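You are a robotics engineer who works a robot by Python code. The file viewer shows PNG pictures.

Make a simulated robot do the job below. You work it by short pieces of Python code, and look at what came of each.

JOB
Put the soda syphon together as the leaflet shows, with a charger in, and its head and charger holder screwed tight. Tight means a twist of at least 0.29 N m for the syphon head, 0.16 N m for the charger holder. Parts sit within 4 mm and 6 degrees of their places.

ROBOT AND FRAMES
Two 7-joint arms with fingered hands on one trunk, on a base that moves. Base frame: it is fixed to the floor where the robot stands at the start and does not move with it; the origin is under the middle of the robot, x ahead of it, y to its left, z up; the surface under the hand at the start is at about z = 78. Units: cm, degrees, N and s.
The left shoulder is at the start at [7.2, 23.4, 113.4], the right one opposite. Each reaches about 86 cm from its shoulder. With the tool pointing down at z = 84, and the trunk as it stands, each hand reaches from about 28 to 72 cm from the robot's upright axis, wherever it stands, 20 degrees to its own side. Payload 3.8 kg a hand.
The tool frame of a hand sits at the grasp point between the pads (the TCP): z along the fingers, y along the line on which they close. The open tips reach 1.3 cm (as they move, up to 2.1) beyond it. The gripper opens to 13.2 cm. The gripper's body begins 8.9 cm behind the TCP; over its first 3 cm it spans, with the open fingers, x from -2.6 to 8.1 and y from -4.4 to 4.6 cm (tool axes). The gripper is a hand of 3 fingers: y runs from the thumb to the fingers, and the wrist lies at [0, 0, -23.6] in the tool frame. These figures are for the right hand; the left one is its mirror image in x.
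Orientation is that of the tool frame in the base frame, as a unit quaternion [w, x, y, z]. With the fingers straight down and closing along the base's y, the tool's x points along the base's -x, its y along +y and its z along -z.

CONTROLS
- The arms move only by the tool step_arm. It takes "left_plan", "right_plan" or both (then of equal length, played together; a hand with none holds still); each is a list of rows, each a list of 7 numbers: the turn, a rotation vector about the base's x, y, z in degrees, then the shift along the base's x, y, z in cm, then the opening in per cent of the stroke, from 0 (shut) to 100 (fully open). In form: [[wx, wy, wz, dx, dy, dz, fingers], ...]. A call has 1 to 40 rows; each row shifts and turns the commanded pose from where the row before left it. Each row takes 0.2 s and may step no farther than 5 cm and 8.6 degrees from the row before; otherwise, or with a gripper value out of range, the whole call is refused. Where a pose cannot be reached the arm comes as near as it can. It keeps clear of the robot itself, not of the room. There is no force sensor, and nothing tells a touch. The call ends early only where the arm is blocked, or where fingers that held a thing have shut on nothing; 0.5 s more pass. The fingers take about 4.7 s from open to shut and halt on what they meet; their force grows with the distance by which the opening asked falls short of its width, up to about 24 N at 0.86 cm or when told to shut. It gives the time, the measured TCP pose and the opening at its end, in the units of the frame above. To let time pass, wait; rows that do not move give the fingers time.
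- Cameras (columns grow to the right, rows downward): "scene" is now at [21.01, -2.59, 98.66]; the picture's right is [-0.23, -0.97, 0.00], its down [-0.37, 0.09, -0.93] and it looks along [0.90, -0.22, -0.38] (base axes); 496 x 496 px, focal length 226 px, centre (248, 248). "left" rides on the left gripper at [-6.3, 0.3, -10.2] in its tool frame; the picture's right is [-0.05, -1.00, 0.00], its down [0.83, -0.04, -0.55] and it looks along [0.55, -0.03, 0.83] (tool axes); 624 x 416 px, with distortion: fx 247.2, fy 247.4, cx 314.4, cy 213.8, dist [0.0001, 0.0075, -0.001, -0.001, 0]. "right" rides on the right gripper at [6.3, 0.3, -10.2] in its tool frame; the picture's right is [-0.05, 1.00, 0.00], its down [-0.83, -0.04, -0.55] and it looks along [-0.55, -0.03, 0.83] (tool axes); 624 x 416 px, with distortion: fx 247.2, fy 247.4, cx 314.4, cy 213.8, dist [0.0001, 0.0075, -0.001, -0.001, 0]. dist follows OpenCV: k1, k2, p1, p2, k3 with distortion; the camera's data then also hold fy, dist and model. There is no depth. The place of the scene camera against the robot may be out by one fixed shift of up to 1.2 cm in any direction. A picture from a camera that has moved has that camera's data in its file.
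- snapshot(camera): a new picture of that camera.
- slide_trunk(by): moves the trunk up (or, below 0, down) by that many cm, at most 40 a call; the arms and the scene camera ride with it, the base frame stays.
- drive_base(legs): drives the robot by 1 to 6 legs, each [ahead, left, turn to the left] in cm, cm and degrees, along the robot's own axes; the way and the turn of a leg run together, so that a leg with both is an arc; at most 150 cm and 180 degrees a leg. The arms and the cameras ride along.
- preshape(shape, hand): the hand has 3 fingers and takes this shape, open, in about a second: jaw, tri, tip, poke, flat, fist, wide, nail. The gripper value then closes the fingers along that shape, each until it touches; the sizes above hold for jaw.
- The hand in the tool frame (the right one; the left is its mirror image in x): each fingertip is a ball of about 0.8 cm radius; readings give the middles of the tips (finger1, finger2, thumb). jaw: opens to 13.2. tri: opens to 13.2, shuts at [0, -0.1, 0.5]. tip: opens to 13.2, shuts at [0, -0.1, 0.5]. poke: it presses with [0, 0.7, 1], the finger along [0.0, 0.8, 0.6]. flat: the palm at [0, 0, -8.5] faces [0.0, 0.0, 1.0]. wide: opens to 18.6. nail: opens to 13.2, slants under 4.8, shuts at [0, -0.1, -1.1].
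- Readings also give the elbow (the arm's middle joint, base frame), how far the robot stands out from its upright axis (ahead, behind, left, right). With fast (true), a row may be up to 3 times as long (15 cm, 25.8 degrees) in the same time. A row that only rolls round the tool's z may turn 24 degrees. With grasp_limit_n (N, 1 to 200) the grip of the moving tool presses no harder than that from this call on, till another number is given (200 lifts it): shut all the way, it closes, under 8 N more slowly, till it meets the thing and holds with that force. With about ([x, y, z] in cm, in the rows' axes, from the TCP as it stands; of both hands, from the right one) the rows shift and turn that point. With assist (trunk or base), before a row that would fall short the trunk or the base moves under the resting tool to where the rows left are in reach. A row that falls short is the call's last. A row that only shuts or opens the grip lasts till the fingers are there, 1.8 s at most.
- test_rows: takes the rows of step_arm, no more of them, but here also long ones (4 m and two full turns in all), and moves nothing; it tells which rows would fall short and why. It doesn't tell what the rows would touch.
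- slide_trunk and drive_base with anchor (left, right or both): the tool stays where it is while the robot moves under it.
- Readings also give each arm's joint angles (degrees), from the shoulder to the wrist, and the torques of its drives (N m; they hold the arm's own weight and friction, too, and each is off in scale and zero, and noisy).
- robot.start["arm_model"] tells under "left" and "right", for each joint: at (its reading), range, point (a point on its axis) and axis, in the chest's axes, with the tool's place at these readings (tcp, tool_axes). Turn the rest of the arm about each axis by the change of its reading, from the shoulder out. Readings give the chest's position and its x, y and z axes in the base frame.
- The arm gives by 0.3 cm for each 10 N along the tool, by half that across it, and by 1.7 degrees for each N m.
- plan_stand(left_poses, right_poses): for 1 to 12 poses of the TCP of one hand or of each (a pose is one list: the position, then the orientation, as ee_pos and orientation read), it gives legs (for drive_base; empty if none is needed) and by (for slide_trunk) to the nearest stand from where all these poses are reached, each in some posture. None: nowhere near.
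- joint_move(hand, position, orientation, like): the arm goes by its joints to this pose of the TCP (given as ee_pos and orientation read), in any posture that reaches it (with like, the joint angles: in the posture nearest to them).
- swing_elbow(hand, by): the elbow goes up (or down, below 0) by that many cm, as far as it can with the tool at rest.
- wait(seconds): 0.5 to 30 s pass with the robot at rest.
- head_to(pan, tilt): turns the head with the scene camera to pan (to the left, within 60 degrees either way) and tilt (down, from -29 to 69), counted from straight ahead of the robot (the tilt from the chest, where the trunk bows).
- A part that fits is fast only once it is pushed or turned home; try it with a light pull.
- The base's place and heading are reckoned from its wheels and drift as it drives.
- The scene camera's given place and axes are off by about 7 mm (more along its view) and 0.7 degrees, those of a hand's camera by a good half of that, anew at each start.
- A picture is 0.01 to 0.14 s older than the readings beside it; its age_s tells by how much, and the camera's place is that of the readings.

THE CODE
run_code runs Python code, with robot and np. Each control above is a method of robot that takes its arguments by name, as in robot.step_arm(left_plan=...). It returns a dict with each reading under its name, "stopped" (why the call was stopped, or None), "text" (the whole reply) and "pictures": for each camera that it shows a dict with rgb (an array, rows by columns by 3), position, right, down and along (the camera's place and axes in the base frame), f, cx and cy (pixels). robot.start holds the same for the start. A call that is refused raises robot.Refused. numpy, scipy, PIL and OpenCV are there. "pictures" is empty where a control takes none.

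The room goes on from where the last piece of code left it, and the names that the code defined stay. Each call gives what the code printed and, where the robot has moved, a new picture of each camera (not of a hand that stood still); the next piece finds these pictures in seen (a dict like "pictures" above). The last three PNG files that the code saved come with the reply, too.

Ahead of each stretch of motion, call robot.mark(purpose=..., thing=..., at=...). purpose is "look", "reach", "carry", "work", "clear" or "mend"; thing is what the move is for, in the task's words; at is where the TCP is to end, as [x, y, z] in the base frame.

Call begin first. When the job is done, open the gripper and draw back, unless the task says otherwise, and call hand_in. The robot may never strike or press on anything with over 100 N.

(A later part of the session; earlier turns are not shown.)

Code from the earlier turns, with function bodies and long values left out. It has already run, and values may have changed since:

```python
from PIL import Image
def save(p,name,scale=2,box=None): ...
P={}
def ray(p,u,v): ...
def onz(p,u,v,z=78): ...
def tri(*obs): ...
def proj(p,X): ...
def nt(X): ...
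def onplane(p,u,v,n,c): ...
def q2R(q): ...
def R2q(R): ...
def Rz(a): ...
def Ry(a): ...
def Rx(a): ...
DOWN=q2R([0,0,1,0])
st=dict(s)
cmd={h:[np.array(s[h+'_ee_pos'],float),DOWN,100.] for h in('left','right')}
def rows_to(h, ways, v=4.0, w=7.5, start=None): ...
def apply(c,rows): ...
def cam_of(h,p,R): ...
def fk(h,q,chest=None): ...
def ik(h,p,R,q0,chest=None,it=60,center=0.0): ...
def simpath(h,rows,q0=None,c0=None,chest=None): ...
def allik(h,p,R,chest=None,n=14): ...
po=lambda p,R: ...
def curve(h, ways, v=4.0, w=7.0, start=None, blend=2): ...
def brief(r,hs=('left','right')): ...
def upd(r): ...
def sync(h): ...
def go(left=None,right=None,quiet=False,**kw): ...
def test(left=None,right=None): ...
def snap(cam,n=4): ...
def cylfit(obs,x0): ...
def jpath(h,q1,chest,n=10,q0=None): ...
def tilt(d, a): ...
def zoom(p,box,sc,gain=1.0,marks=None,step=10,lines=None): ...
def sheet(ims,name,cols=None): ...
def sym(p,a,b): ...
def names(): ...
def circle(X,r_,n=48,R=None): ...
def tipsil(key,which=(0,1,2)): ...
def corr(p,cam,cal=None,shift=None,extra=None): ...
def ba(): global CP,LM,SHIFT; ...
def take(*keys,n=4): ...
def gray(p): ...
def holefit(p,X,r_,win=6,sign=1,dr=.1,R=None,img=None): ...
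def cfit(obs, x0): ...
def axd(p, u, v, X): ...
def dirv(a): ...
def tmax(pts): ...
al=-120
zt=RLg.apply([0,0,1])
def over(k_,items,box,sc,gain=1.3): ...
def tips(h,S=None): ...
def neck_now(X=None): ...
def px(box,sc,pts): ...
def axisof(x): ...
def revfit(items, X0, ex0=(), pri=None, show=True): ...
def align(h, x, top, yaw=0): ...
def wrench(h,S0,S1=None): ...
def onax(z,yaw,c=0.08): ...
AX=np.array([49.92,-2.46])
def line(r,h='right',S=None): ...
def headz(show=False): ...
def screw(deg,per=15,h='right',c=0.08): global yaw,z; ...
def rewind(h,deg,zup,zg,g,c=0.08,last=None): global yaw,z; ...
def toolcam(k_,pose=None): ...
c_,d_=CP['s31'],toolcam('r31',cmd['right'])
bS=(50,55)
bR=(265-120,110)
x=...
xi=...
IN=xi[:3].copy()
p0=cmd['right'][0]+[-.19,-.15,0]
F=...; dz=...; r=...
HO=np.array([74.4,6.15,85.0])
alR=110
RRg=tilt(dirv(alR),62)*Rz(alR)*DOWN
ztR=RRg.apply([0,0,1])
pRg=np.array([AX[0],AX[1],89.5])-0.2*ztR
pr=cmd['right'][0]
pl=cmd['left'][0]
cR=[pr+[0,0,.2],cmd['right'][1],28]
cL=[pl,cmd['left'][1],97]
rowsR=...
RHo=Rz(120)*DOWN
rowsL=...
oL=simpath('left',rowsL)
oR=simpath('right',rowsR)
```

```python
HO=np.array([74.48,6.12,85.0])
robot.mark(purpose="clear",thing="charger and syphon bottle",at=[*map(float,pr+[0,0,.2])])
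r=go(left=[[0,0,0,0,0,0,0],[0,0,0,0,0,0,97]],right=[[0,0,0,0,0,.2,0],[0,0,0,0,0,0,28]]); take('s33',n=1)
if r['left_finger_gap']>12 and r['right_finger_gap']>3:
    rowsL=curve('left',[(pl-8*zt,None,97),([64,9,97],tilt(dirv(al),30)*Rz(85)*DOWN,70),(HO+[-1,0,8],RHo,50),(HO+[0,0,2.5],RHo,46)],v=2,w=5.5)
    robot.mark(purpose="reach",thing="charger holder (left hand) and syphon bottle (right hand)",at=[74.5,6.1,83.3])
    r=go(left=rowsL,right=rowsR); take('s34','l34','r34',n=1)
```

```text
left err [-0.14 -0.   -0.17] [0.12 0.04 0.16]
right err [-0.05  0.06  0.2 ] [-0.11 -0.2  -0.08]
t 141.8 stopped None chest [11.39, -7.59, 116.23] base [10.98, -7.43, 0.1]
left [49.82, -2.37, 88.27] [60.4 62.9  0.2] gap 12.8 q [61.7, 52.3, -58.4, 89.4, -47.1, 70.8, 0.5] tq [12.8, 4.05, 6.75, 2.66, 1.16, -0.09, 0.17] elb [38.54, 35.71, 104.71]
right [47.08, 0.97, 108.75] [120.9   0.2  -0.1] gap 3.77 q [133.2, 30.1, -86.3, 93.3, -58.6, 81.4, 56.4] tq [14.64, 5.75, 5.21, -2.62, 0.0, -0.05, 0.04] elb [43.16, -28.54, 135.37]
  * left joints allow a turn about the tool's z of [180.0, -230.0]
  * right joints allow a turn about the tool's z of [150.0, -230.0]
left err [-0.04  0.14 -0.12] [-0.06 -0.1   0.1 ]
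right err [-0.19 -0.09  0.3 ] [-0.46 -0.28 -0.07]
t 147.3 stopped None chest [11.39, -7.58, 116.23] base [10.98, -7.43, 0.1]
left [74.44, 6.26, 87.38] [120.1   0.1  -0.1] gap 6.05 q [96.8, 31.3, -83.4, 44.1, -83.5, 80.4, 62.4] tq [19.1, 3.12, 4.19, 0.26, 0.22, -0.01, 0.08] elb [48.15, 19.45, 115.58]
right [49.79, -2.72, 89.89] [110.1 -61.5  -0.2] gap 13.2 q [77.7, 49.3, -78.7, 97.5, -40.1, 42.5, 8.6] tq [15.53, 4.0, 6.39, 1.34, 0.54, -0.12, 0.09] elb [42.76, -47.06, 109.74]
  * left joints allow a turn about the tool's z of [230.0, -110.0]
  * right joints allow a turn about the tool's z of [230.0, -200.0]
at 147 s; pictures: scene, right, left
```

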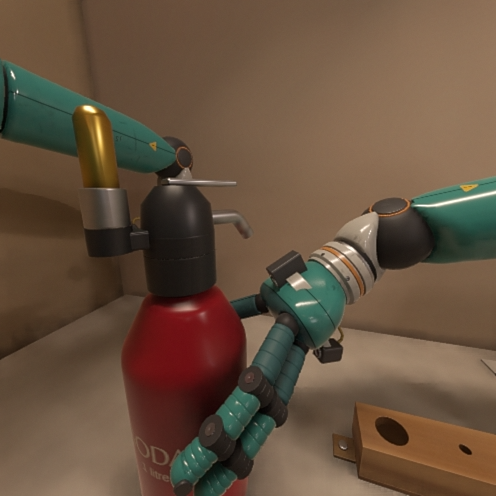

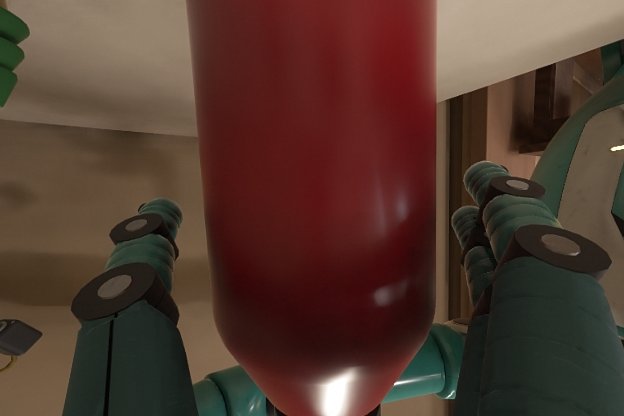

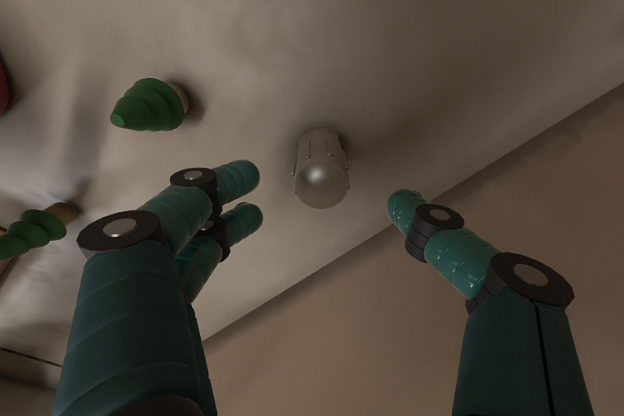

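```python
ct=toolcam('l34'); zh=87.42
a=onz(ct,321,184,zh-84.75); print(a)
pts=np.vstack([proj(ct,np.array(st['left_fingertips'])),proj(ct,circle(a,1.55,16)),proj(ct,circle([a[0],a[1],zh-78.05],1.55,16))])
sheet([zoom(P['l34'],(205,115,435,250),5,2,pts),zoom(P['s34'],(50,90,170,260),4,1.4)],'t20.png')
c_=CP['s34']
print('inlet',axd(c_,78.3,193,IN),axd(c_,126,193,IN))
```

```text
[0.14 0.03 2.67]
inlet (1.16, 105.48) (-1.19, 105.47)
at 147 s; pictures: none, as the robot has not moved
```

View /workdir/runs/start0/t20.png

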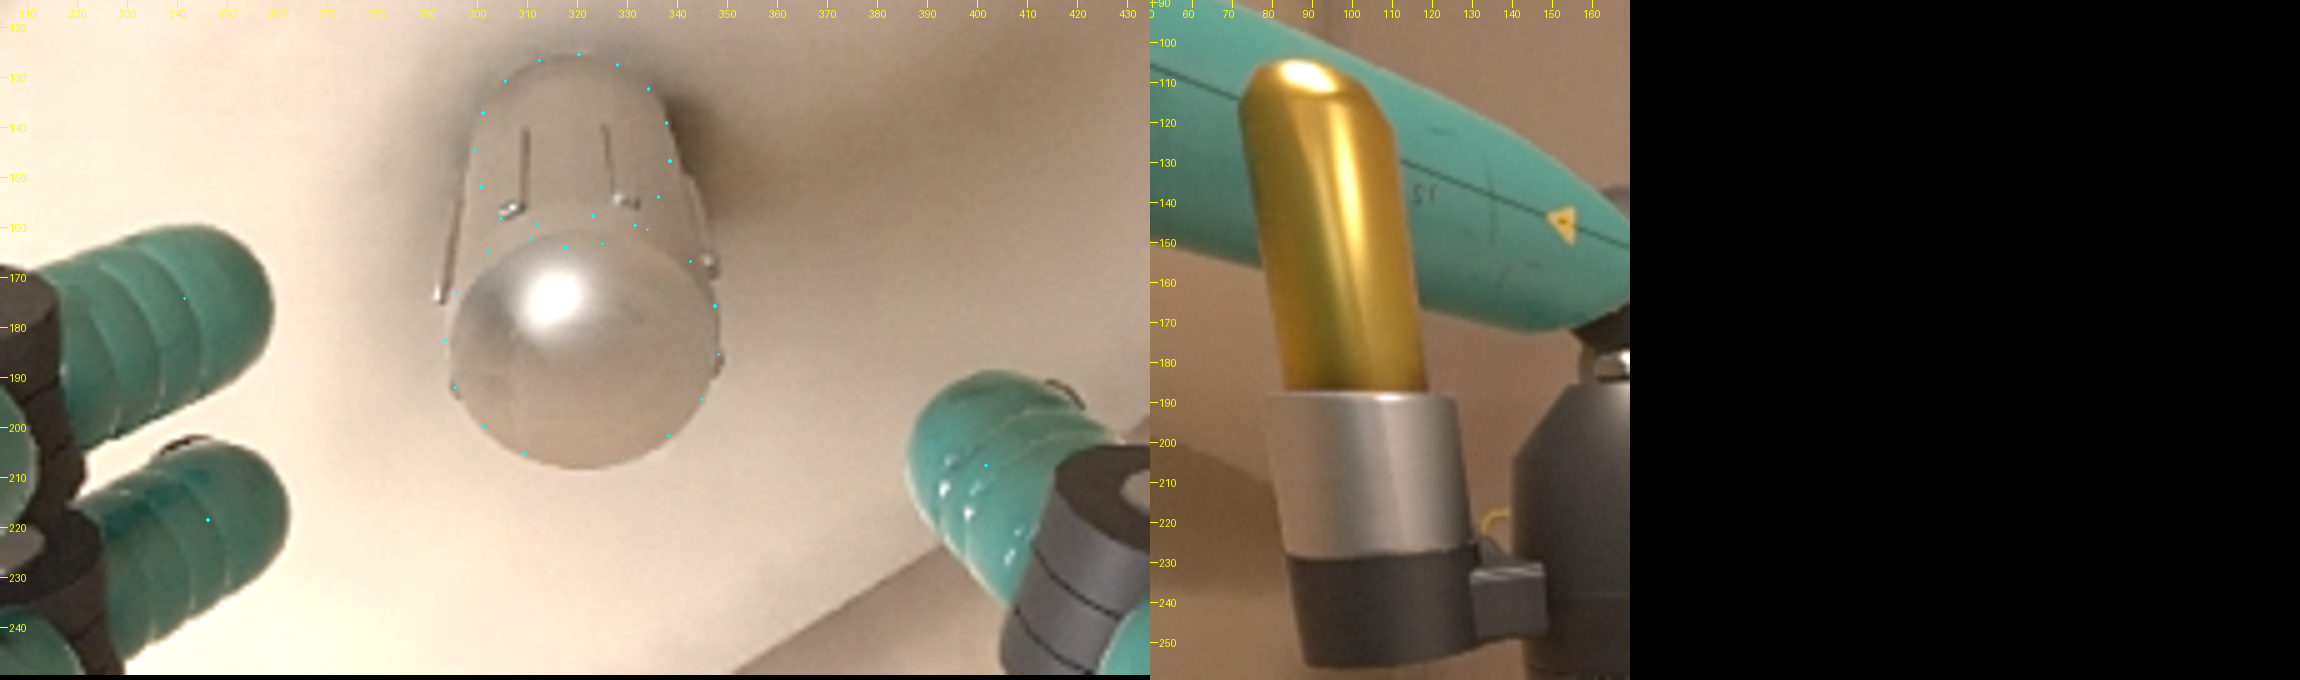

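```python
pHo=cmd['left'][0]+RHo.apply([.13,-.1,0]); pHo[2]=83.4
rowsL=curve('left',[(pHo,RHo,34)],v=0.9,blend=1); n=len(rowsL)
rowsR=[[0,0,0,0,0,0,100-20*(i+1)/n] for i in range(n)]
r=go(left=rowsL+[[0,0,0,0,0,0,0]],right=rowsR+[[0,0,0,0,0,0,0]],grasp_limit_n=200); print(r['left_fingertips'],r['right_fingertips'])
take('l35','s35',n=1)
sheet([zoom(P['l35'],(235,120,405,280),5,2),zoom(P['s35'],(50,90,170,260),4,1.4)],'t21.png')
```

```text
left err [-0.2   0.    0.04] [-0.06 -0.1   0.1 ]
right err [-0.21 -0.07  0.3 ] [-0.46 -0.28 -0.07]
t 150.5 stopped None chest [11.38, -7.58, 116.23] base [10.98, -7.43, 0.1]
left [74.43, 6.06, 83.44] [120.1   0.1  -0.1] gap 2.38 q [93.7, 27.7, -84.0, 39.0, -84.4, 77.1, 60.1] tq [18.87, 2.97, 3.41, -0.01, 0.13, 0.02, 0.1] elb [47.99, 18.03, 113.06]
right [49.77, -2.7, 89.89] [110.1 -61.5  -0.2] gap 8.94 q [77.8, 49.3, -78.7, 97.5, -40.1, 42.5, 8.6] tq [16.08, 4.72, 6.38, 1.08, 0.5, -0.33, 0.05] elb [42.76, -47.06, 109.74]
  * left joints allow a turn about the tool's z of [230.0, -110.0]
  * right joints allow a turn about the tool's z of [230.0, -200.0]
[[-1.24, 2.04, 0.51], [1.14, 1.92, 0.53], [-0.03, -1.9, 0.47]] [[1.24, 5.26, 0.48], [-1.23, 5.35, 0.49], [-0.03, -5.25, 0.41]]
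at 151 s; pictures: scene, right, left, t21.png
```

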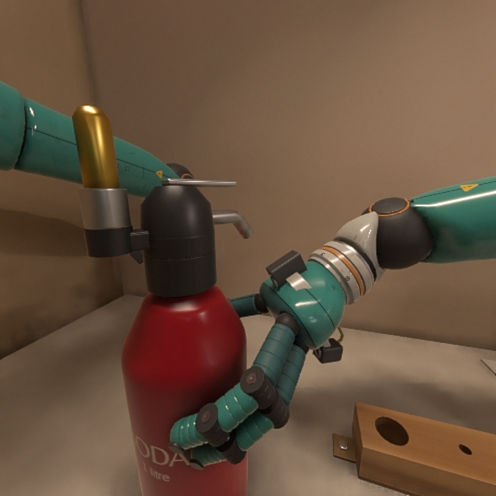

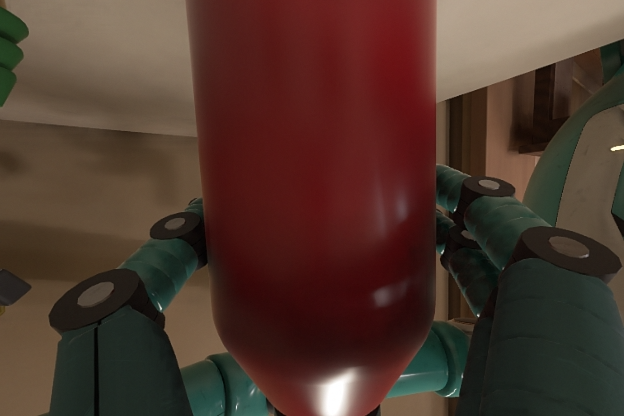

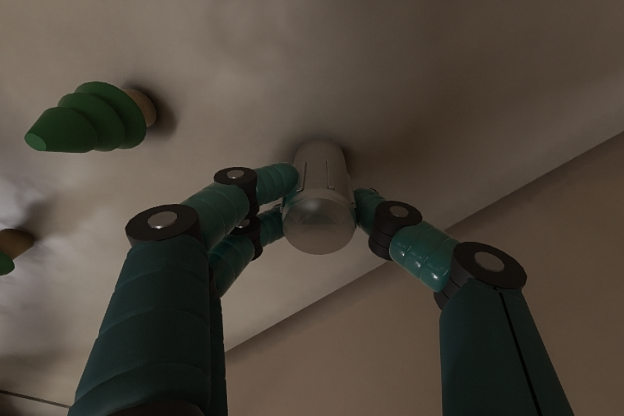

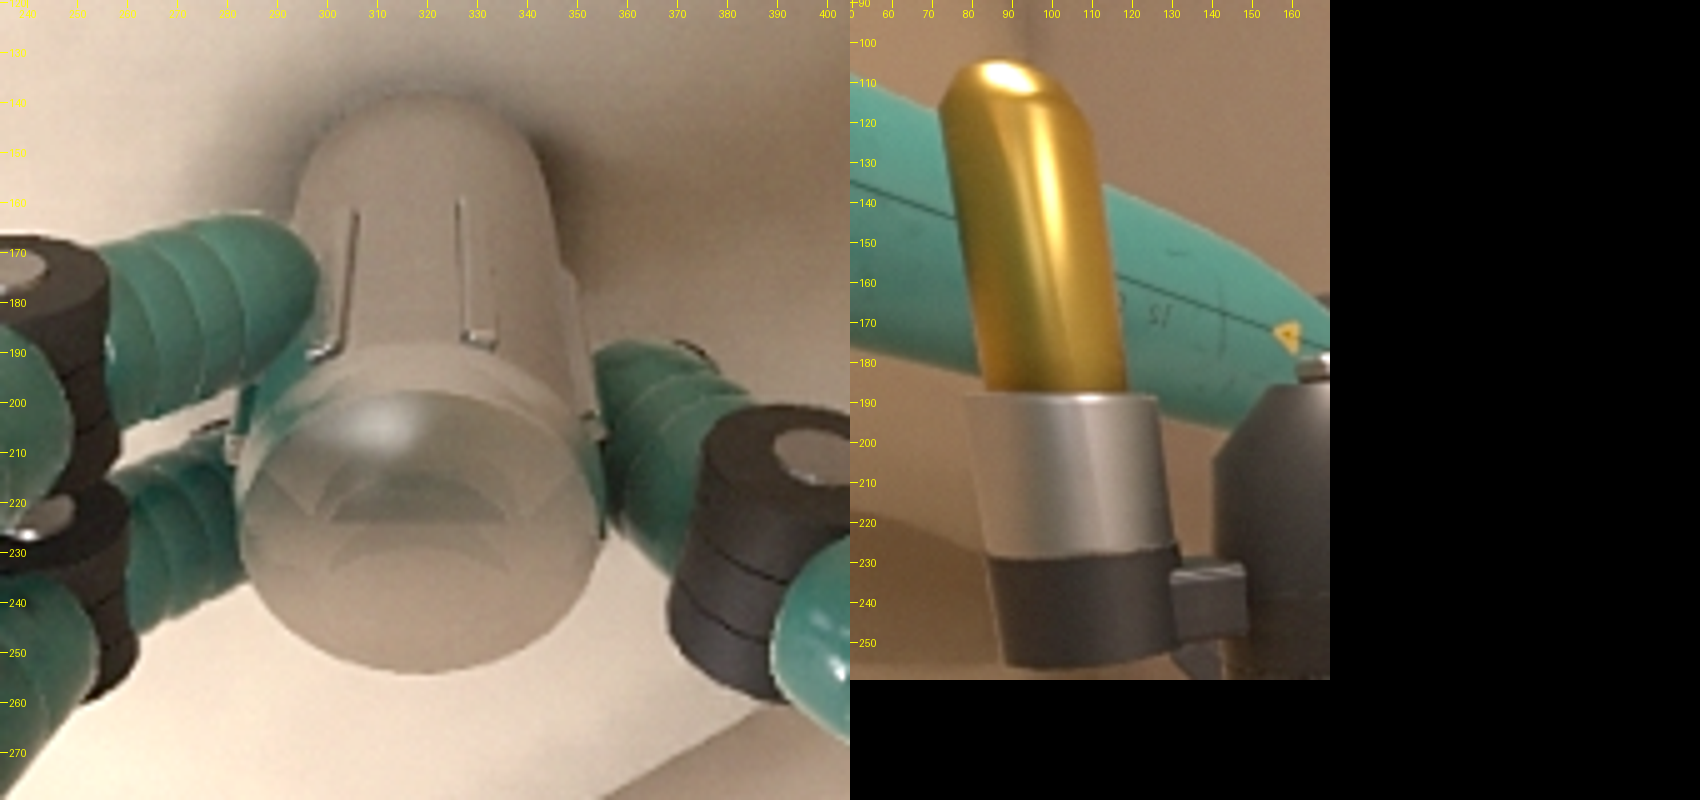

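```python
cmd['left'][0]=cmd['left'][0]+[-.1,.03,-.05]
AXb=AX.copy(); AX=IN[:2].copy(); yaw=125
pT,RT=onax(116.0,yaw,0.15); p0=cmd['left'][0]
rowsL=curve('left',[(p0+[-.3,0,4],None,0),([68,6,103],None,0),([58,4,116.5],RT,0),(pT+[1,0,1.3],RT,0),(pT,RT,0)],v=2.6)
t_=test(left=rowsL); print(t_)
oL=simpath('left',rowsL+[[0,0,0,0,0,-1,0]]*8); tm=[round(tmax(o[2]),1) for o in oL]; print(max(tm),tm[-9:],oL[-9][0])
if t_.startswith('every') and max(tm)<48:
    robot.mark(purpose="carry",thing="charger holder",at=[*map(float,pT)])
    r=go(left=rowsL,grasp_limit_n=16); take('l36','s36',n=2)
    sheet([zoom(P['s36'],(25,0,155,200),5,1.4),zoom(P['l36'],(265,95,375,260),6,2)],'t22.png')
```

```text
every row is in reach
left fingertips at the last pose, as now bent (base frame): [[44.8, 0.7, 115.5], [46.2, -1.3, 115.5], [48.7, 1.9, 115.6]]
40.8 [np.float64(39.5), np.float64(39.7), np.float64(39.9), np.float64(40.0), np.float64(40.2), np.float64(40.4), np.float64(40.5), np.float64(40.6), np.float64(40.8)] [124.4   58.55 -69.96 109.25 -58.05  98.65 117.27]
left err [ 0.12 -0.16  0.14] [-0.    0.    0.08]
t 155.4 stopped None chest [11.4, -7.58, 116.2] base [10.98, -7.43, 0.1]
left [47.26, 0.74, 116.14] [125.1   0.    0. ] gap 2.38 q [125.7, 59.0, -71.8, 109.3, -57.5, 97.6, 116.7] tq [11.71, 1.24, 5.61, -1.77, 0.21, -0.06, 0.03] elb [40.37, 29.44, 134.1]
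  * left joints allow a turn about the tool's z of [290.0, -60.0]
at 155 s; pictures: scene, left, t22.png
```

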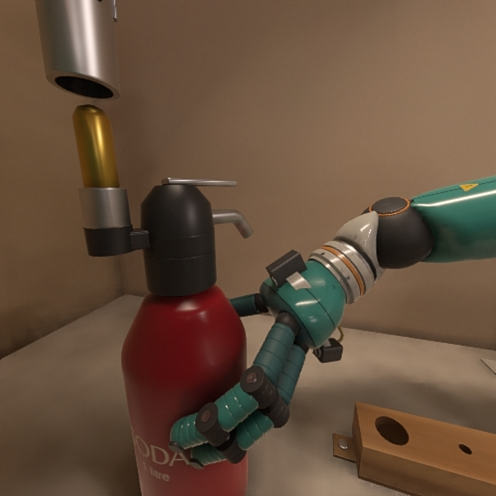

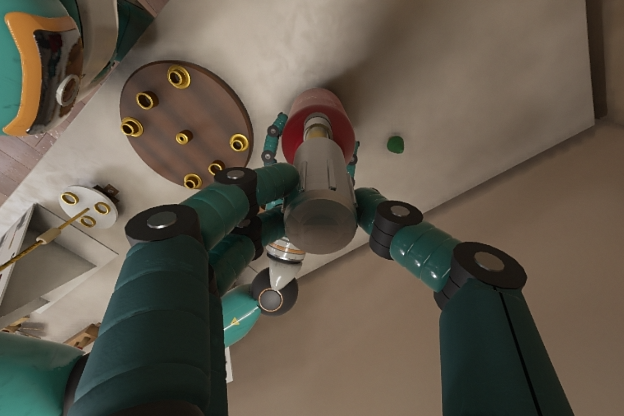

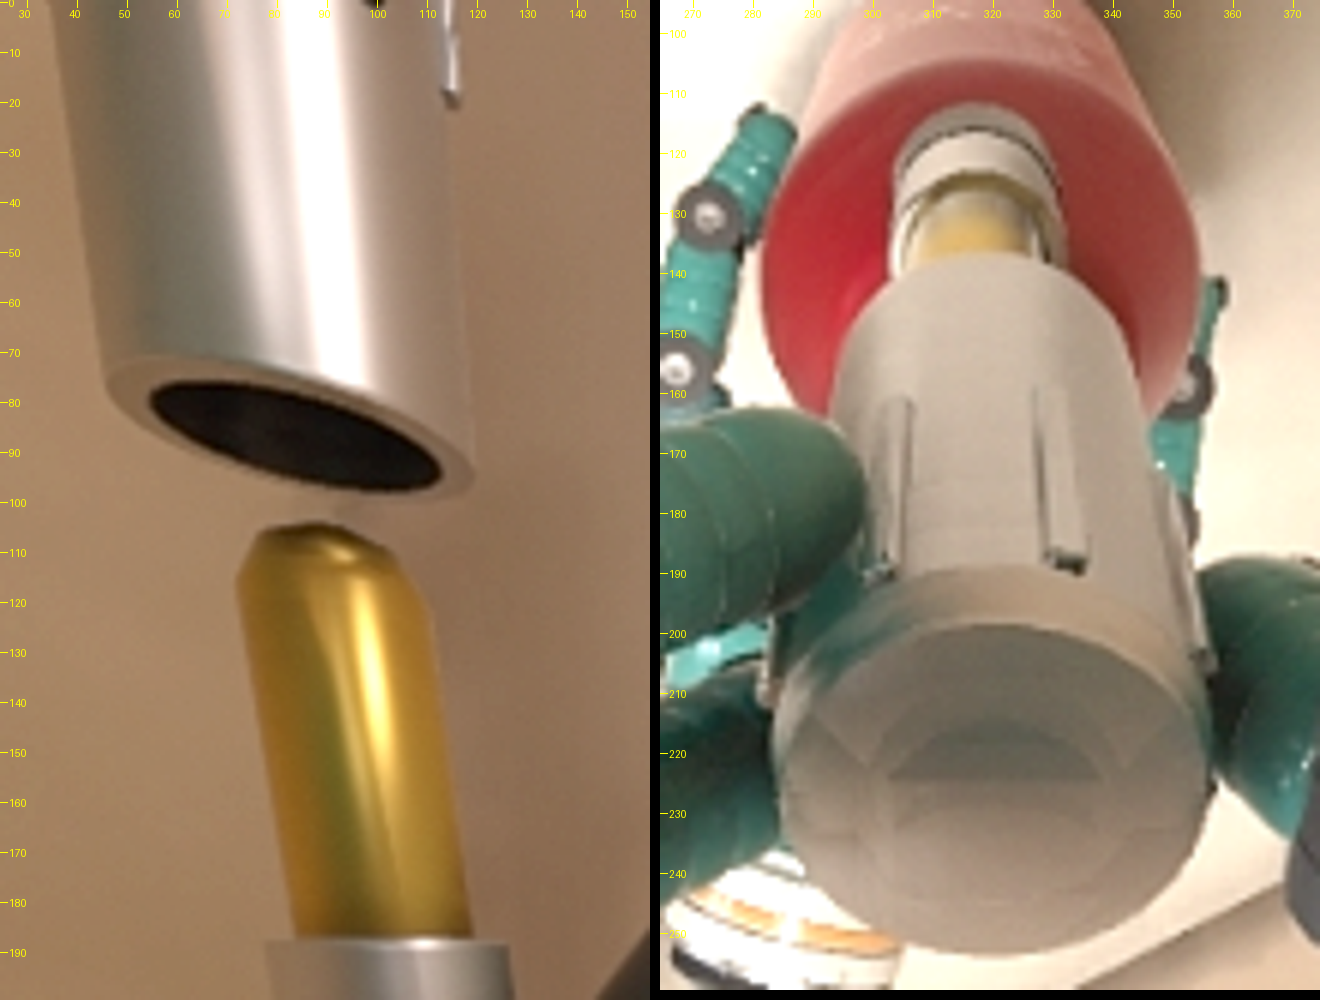

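```python
c_,d_=CP['s36'],toolcam('l36',cmd['left']); bS=(25,0); bL=(265-110,95)
x=revfit([(c_,'sil',0,lambda e:e[0],px(bS,5,[(55,20),(102,340),(447,150),(472,440)])),(d_,'sil',0,lambda e:e[0],px(bL,6,[(832,390),(1143,400),(775,700),(1210,705)])),(d_,'cir',0,lambda e:e[0],px(bL,6,[(985,251)])),(c_,'cir',0,lambda e:e[1],px(bS,5,[(149,401),(442,472),(230,381),(380,492),(300,482),(330,397)]))],[47.1,.9,110.7],(1.55,1.25))
xi=revfit([(c_,'sil',0,lambda e:e[0],[(78.3,193),(126,193),(83.5,226),(130.3,224)]),(d_,'cir',0,lambda e:e[0],px(bL,6,[(887,262),(1068,255),(977,168)])),(c_,'cir',0,1.2,[(101,187)])],[47.1,.9,105.6],(1.2,),pri=lambda x:x[3:5]*100)
print('holder in tool',cmd['left'][1].inv().apply(x[:3]-cmd['left'][0]),cmd['left'][1].inv().apply(x[:3]+5*axisof(x)-cmd['left'][0]))
print('charger',axd(c_,72.3,120,xi),axd(c_,111.3,128,xi),axd(c_,83,183,xi),axd(c_,118.5,183,xi))
```

```text
top [ 46.98   0.89 110.8 ] lean deg [ 1.22 -2.08] extra [1.62 1.25]
  res [[-0.09, -0.09, -0.04, -0.03], [0.03, 0.05, 0.04, 0.02], [0.12], [-0.02, 0.01, -0.0, -0.01, 0.0, 0.04]]
top [ 47.     0.84 105.71] lean deg [-0.  0.] extra [1.23]
  res [[-0.09, -0.01, -0.06, -0.0], [0.01, 0.02, 0.14], [0.03], [-0.0, 0.0]]
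holder in tool [-0.08  0.13  5.2 ] [0.13 0.15 0.21]
charger (0.83, 109.15) (-0.91, 108.99) (0.84, 105.98) (-0.89, 106.01)
at 155 s; pictures: none, as the robot has not moved
```

```python
def edges(k_,vs,u_of,X,w=5):
    a=P[k_]['rgb'].astype(float); out=[]
    for v in vs:
        u0=int(round(u_of(v))); seg=a[v,u0-w:u0+w+1]; g=np.linalg.norm(np.diff(seg,axis=0),axis=1); j=np.argmax(g); lo,hi=max(j-1,0),min(j+2,len(g))
        u=u0-w+.5+(g[lo:hi]@np.arange(lo,hi))/g[lo:hi].sum(); out.append((v,round(float(u),1),*axd(CP[k_],u,v,X)))
    return out
print(edges('s36',range(2,70,9),lambda v:35.5+v*.147,IN,3)); print(edges('s36',range(25,92,9),lambda v:114+(v-30)*.085,IN,3))
a=P['s36']['rgb'][0:110,25:135].astype(float); rat=a[...,2]/a[...,0]
im=Image.fromarray(np.clip((rat-.5)*500,0,255).astype(np.uint8)).resize((880,880),Image.BICUBIC).convert('RGB')
sheet([im,over('s36',[circle([47.0,.88,z_],1.55,40) for z_ in(110.8,112,113.2,114.4)],(25,0,135,110),8,1.4)],'t23.png')
```

```text
[(2, 34.7, 1.5, 113.89), (11, 35.8, 1.52, 113.54), (20, 37.3, 1.52, 113.2), (29, 38.7, 1.54, 112.85), (38, 39.7, 1.56, 112.49), (47, 41.2, 1.57, 112.13), (56, 42.5, 1.59, 111.76), (65, 43.6, 1.61, 111.39)]
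[(25, 113.7, -1.64, 113.97), (34, 114.5, -1.63, 113.57), (43, 114.6, -1.58, 113.16), (52, 116.2, -1.6, 112.76), (61, 117.3, -1.61, 112.35), (70, 118.7, -1.62, 111.93), (79, 119.1, -1.58, 111.5), (88, 119.4, -1.54, 111.06)]
at 155 s; pictures: t23.png
```

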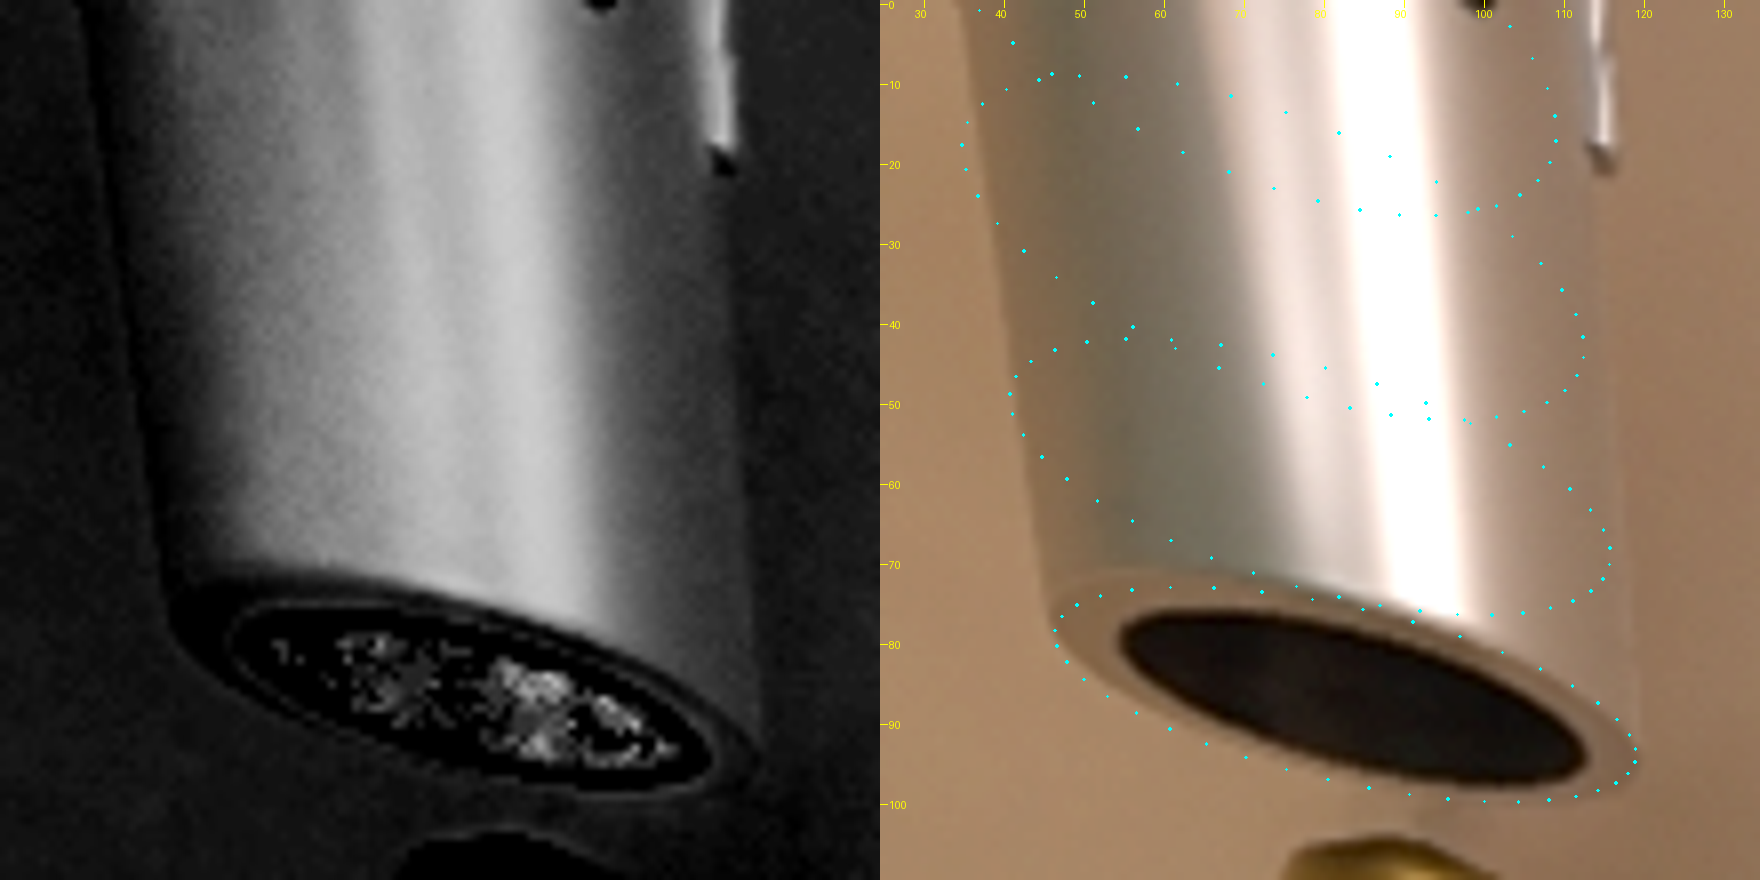

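```python
AX=np.array([47.0,0.84]); xx=x.copy(); xx[3:5]*=0.9
pA,RA=align('left',xx,[AX[0],AX[1],110.8]); relp=pA-np.array([*AX,110.8])
onax0=onax
def onax(z,yw,c=None):
    # z: height of the holder's mouth
    Q=Rz(yw-125); return np.array([*AX,z])+Q.apply(relp),Q*RA
S0=dict(st); robot.mark(purpose="carry",thing="charger holder",at=[47.0,0.8,110])
ways=[(*onax(110.4,127),0),(*onax(109.9,131),0)]+[(*onax(109.9-3.8*i/6,131+39*i/6),0) for i in range(1,7)]
yaw=170; z=106.1
rows=rows_to('left',ways,w=8.5); t_=test(left=rows); print(t_[:100])
if t_.startswith('every'):
    r=go(left=rows,quiet=True); line(r,'left'); take('l37','s37',n=2)
    sheet([zoom(P['s37'],(45,60,155,250),5,1.4),zoom(P['l37'],(265,95,375,260),6,2)],'t24.png')
```

```text
every row is in reach
left fingertips at the last pose, as now bent (base frame): [[45.4, -0.8, 110.
t 157.5 cmd z 111.3 err [ 0.01 -0.06 -0.03] [ 0.1 -0.2  0.1] F [-0.8  0.2  2. ] q7 163.1 tq [11.12, 0.67, 4.99, -1.96, 0.06, -0.12, 0.09] gap 2.38
at 157 s; pictures: scene, left, t24.png
```

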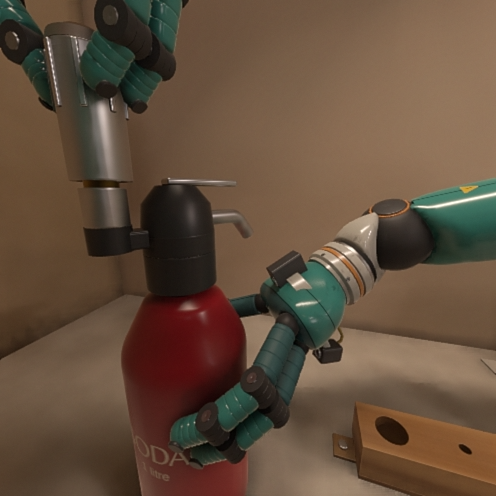

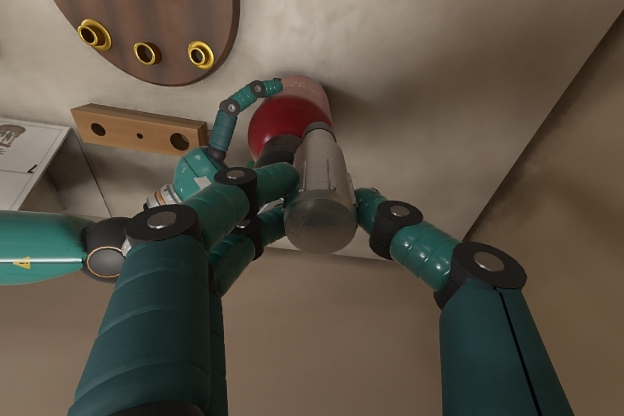

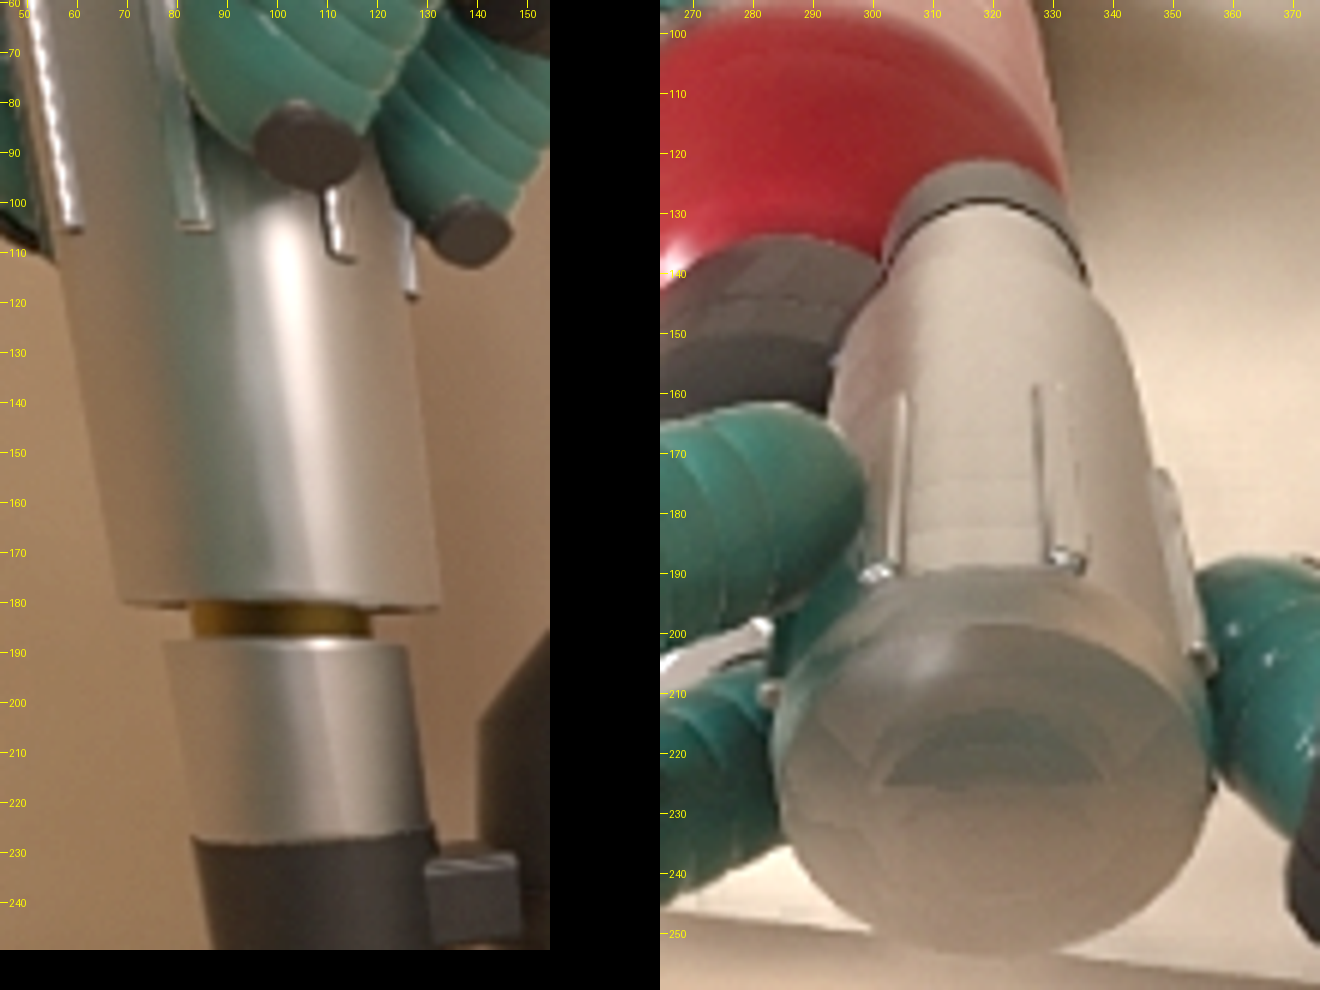

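```python
c_=CP['s37']
print([axd(c_,u,v,AX) for u,v in px((45,60),5,[(61,280),(115,590),(414,320),(440,595),(165,660),(407,660)])])
def holz():
    p=snap('scene',1); return p
robot.mark(purpose="carry",thing="charger holder",at=[47.0,0.8,109.8])
S0=dict(st); z=105.2
r=go(left=rows_to('left',[(*onax(z,yaw),0)],v=0.3),quiet=True); F=line(r,'left')
while F[2]<3 and z>103.4 and not r['stopped']:
    z-=0.3; r=go(left=rows_to('left',[(*onax(z,yaw),0)]),quiet=True); F=line(r,'left')
print(z); take('l38','s38',n=1)
sheet([zoom(P['s38'],(45,60,155,250),5,1.4),zoom(P['l38'],(265,95,375,260),6,2)],'t25.png')
```

```text
[(1.44, 109.25), (1.48, 106.25), (-1.75, 109.3), (-1.67, 106.27), (1.15, 105.53), (-1.22, 105.52)]
t 158.7 cmd z 110.4 err [-0.01 -0.05 -0.  ] [ 0. -0.  0.] F [-0.1  0.1 -1.3] q7 163.5 tq [11.53, 1.15, 5.59, -1.59, 0.0, -0.15, -0.01] gap 2.38 
t 159.2 cmd z 110.1 err [ 0.13 -0.09 -0.  ] [ 0.1 -0.   0. ] F [ 0.3  0.5 -1.9] q7 163.7 tq [11.77, 0.69, 5.87, -1.79, 0.1, -0.23, 0.14] gap 2.38 
t 159.7 cmd z 109.8 err [ 0.03 -0.07  0.1 ] [ 0. -0.  0.] F [-0.1 -0.1 -0.5] q7 163.7 tq [11.31, 0.81, 5.49, -1.23, -0.01, -0.09, 0.16] gap 2.35 
t 160.3 cmd z 109.5 err [ 0.05 -0.02  0.38] [-0.  -0.3  0. ] F [0.2 1.1 6. ] q7 163.8 tq [8.87, 0.01, 3.84, -0.86, 0.18, -0.37, 0.11] gap 2.38 
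104.30000000000001
at 160 s; pictures: scene, left, t25.png
```

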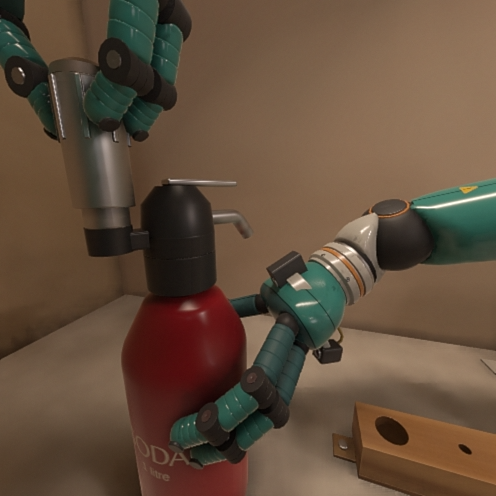

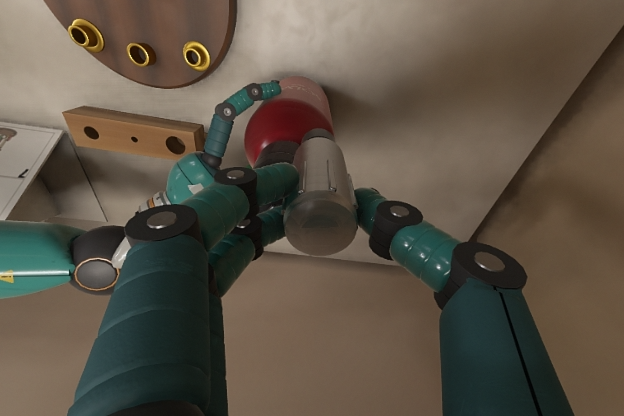

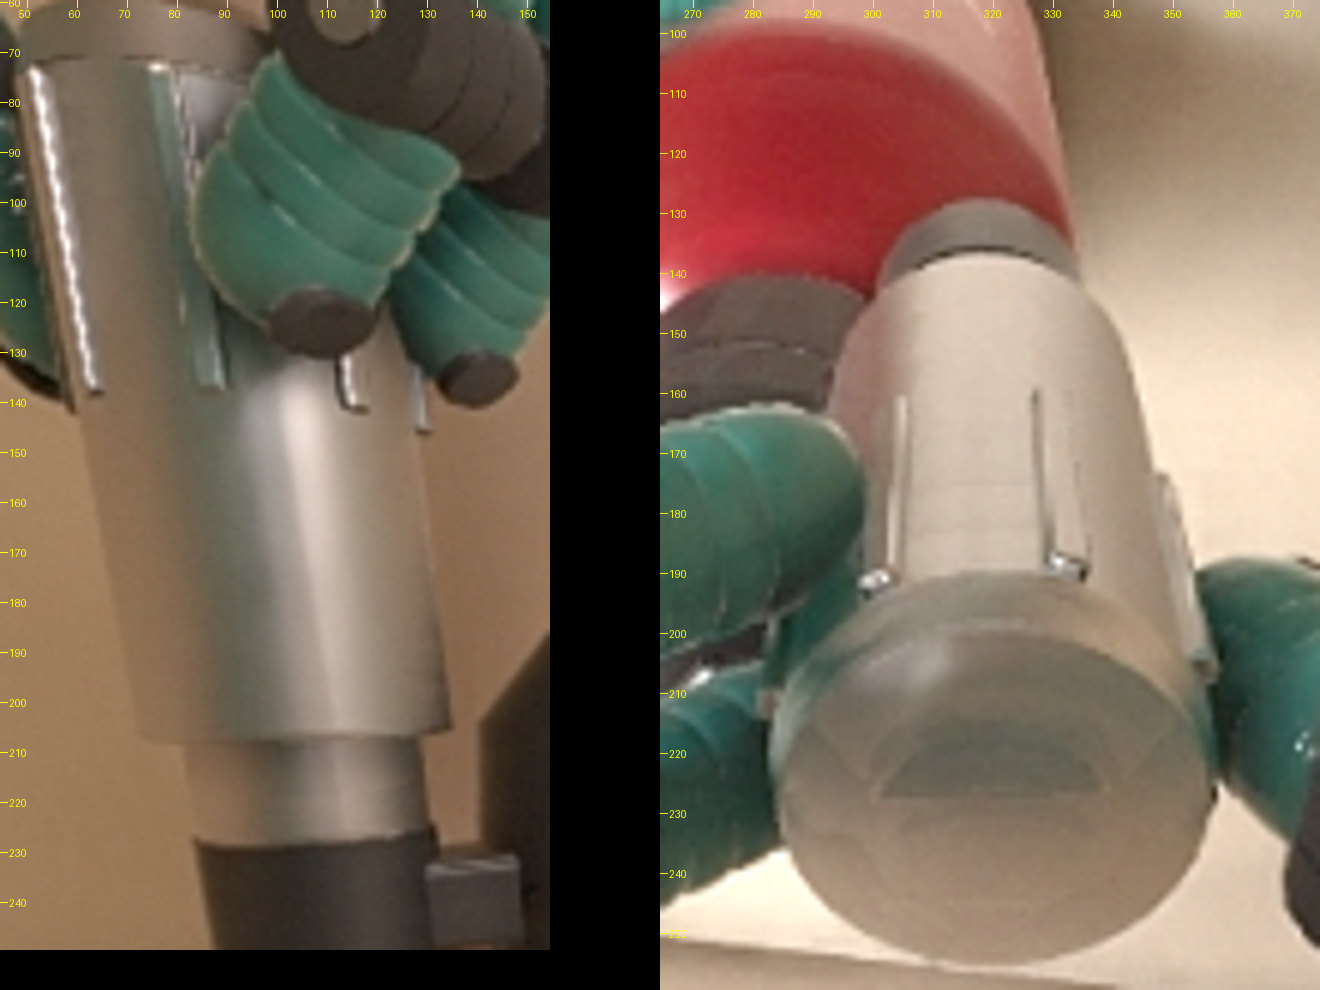

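```python
def holgap():
    p=snap('scene',1); g=p['rgb'][:,108:116].astype(float).mean((1,2)); d=np.diff(g)
    ring=221+np.argmin(d[221:236]); w=-d[ring-1:ring+2]; ringf=ring+.5+(w@[-1,0,1])/w.sum()
    g2=p['rgb'][:,129:133].astype(float).mean((1,2)); d2=np.diff(g2); m=198+np.argmax(d2[198:ring-1]); w=np.maximum(d2[m-1:m+2],0); mf=m+.5+(w@[-1,0,1])/(w.sum()+1e-6)
    return round(float(mf),1),round(float(ringf),1),round(float(ringf-mf-2.3)/18.3,2)
def screwL(deg,per=15):
    try: return screw(deg,per,h='left')
    except robot.Refused as e:
        return screw(deg,8.5,h='left')
PITCH=0.3
robot.mark(purpose="work",thing="charger holder",at=[47.0,0.8,109.2]); print(holgap())
for d_g in(60,75):
    r=screwL(d_g); F=line(r,'left'); print(holgap())
    if abs(r['left_joint torques'][6]-.09)>.2 or r['stopped']: break
```

```text
(206.6, 227.6, 1.02)
t 161.6 cmd z 109.45 err [ 0.05 -0.03  0.31] [-0.2 -0.1  0.4] F [0.1 1.6 5.4] q7 104.7 tq [9.7, 0.48, 3.87, -0.36, 0.1, -0.45, 0.0] gap 2.42 
(205.7, 226.6, 1.01)
t 163.0 cmd z 109.39 err [-0.06 -0.02  0.34] [ 0.  -0.   0.3] F [-1.7 -0.4  5. ] q7 31.6 tq [10.62, 1.15, 3.15, -0.77, -0.41, -0.05, -0.02] gap 2.46 
(207.8, 227.7, 0.96)
at 163 s; pictures: scene, left
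```

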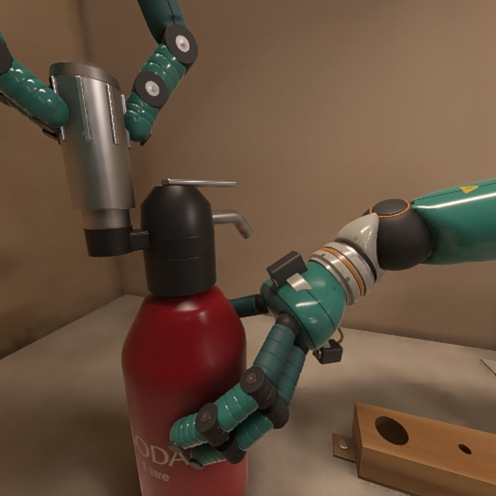

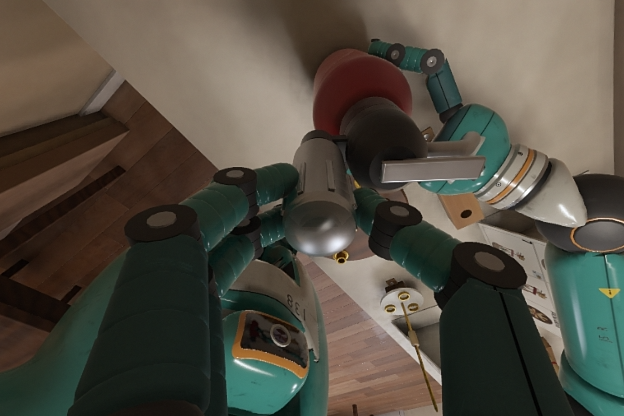

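```python
for d_g in(105,100):
    r=screwL(d_g); F=line(r,'left'); print(holgap())
    if abs(r['left_joint torques'][6])>.15 or r['stopped']: break
brief(r,['left']); print(yaw,z,r['left_fingertips']); take('l39','s39',n=1)
sheet([zoom(P['s39'],(45,60,155,250),5,1.4),zoom(P['l39'],(265,95,375,260),6,2)],'t26.png')
```

```text
t 164.8 cmd z 109.3 err [-0.02 -0.09  0.27] [ 0.1 -0.   0.4] F [-2.8  0.9  5.7] q7 -70.2 tq [10.4, 1.0, 3.42, -0.67, -0.64, -0.4, -0.02] gap 2.47 
(206.5, 225.3, 0.9)
t 166.6 cmd z 109.22 err [-0.01 -0.07  0.4 ] [-0.1 -0.2  0.3] F [0.1 1.1 2.8] q7 -168.5 tq [10.24, 1.5, 4.73, 0.16, 0.06, -0.41, 0.01] gap 2.52 
(210.5, 229.1, 0.89)
t 166.6 stopped None chest [11.31, -7.67, 116.41] base [10.98, -7.44, 0.1]
left [46.85, 0.9, 109.62] [-169.7    2.4    0.3] gap 2.52 q [106.3, 54.3, -56.7, 118.4, -71.2, 102.5, -168.5] tq [10.24, 1.5, 4.73, 0.16, 0.06, -0.41, 0.01] elb [43.93, 29.96, 125.8]
  * left joints allow a turn about the tool's z of [0.0, -360.0]
-170 104.01666666666668 [[-1.13, 1.84, 0.36], [1.2, 1.89, 0.54], [-0.09, -1.98, 0.42]]
at 167 s; pictures: scene, left, t26.png
```

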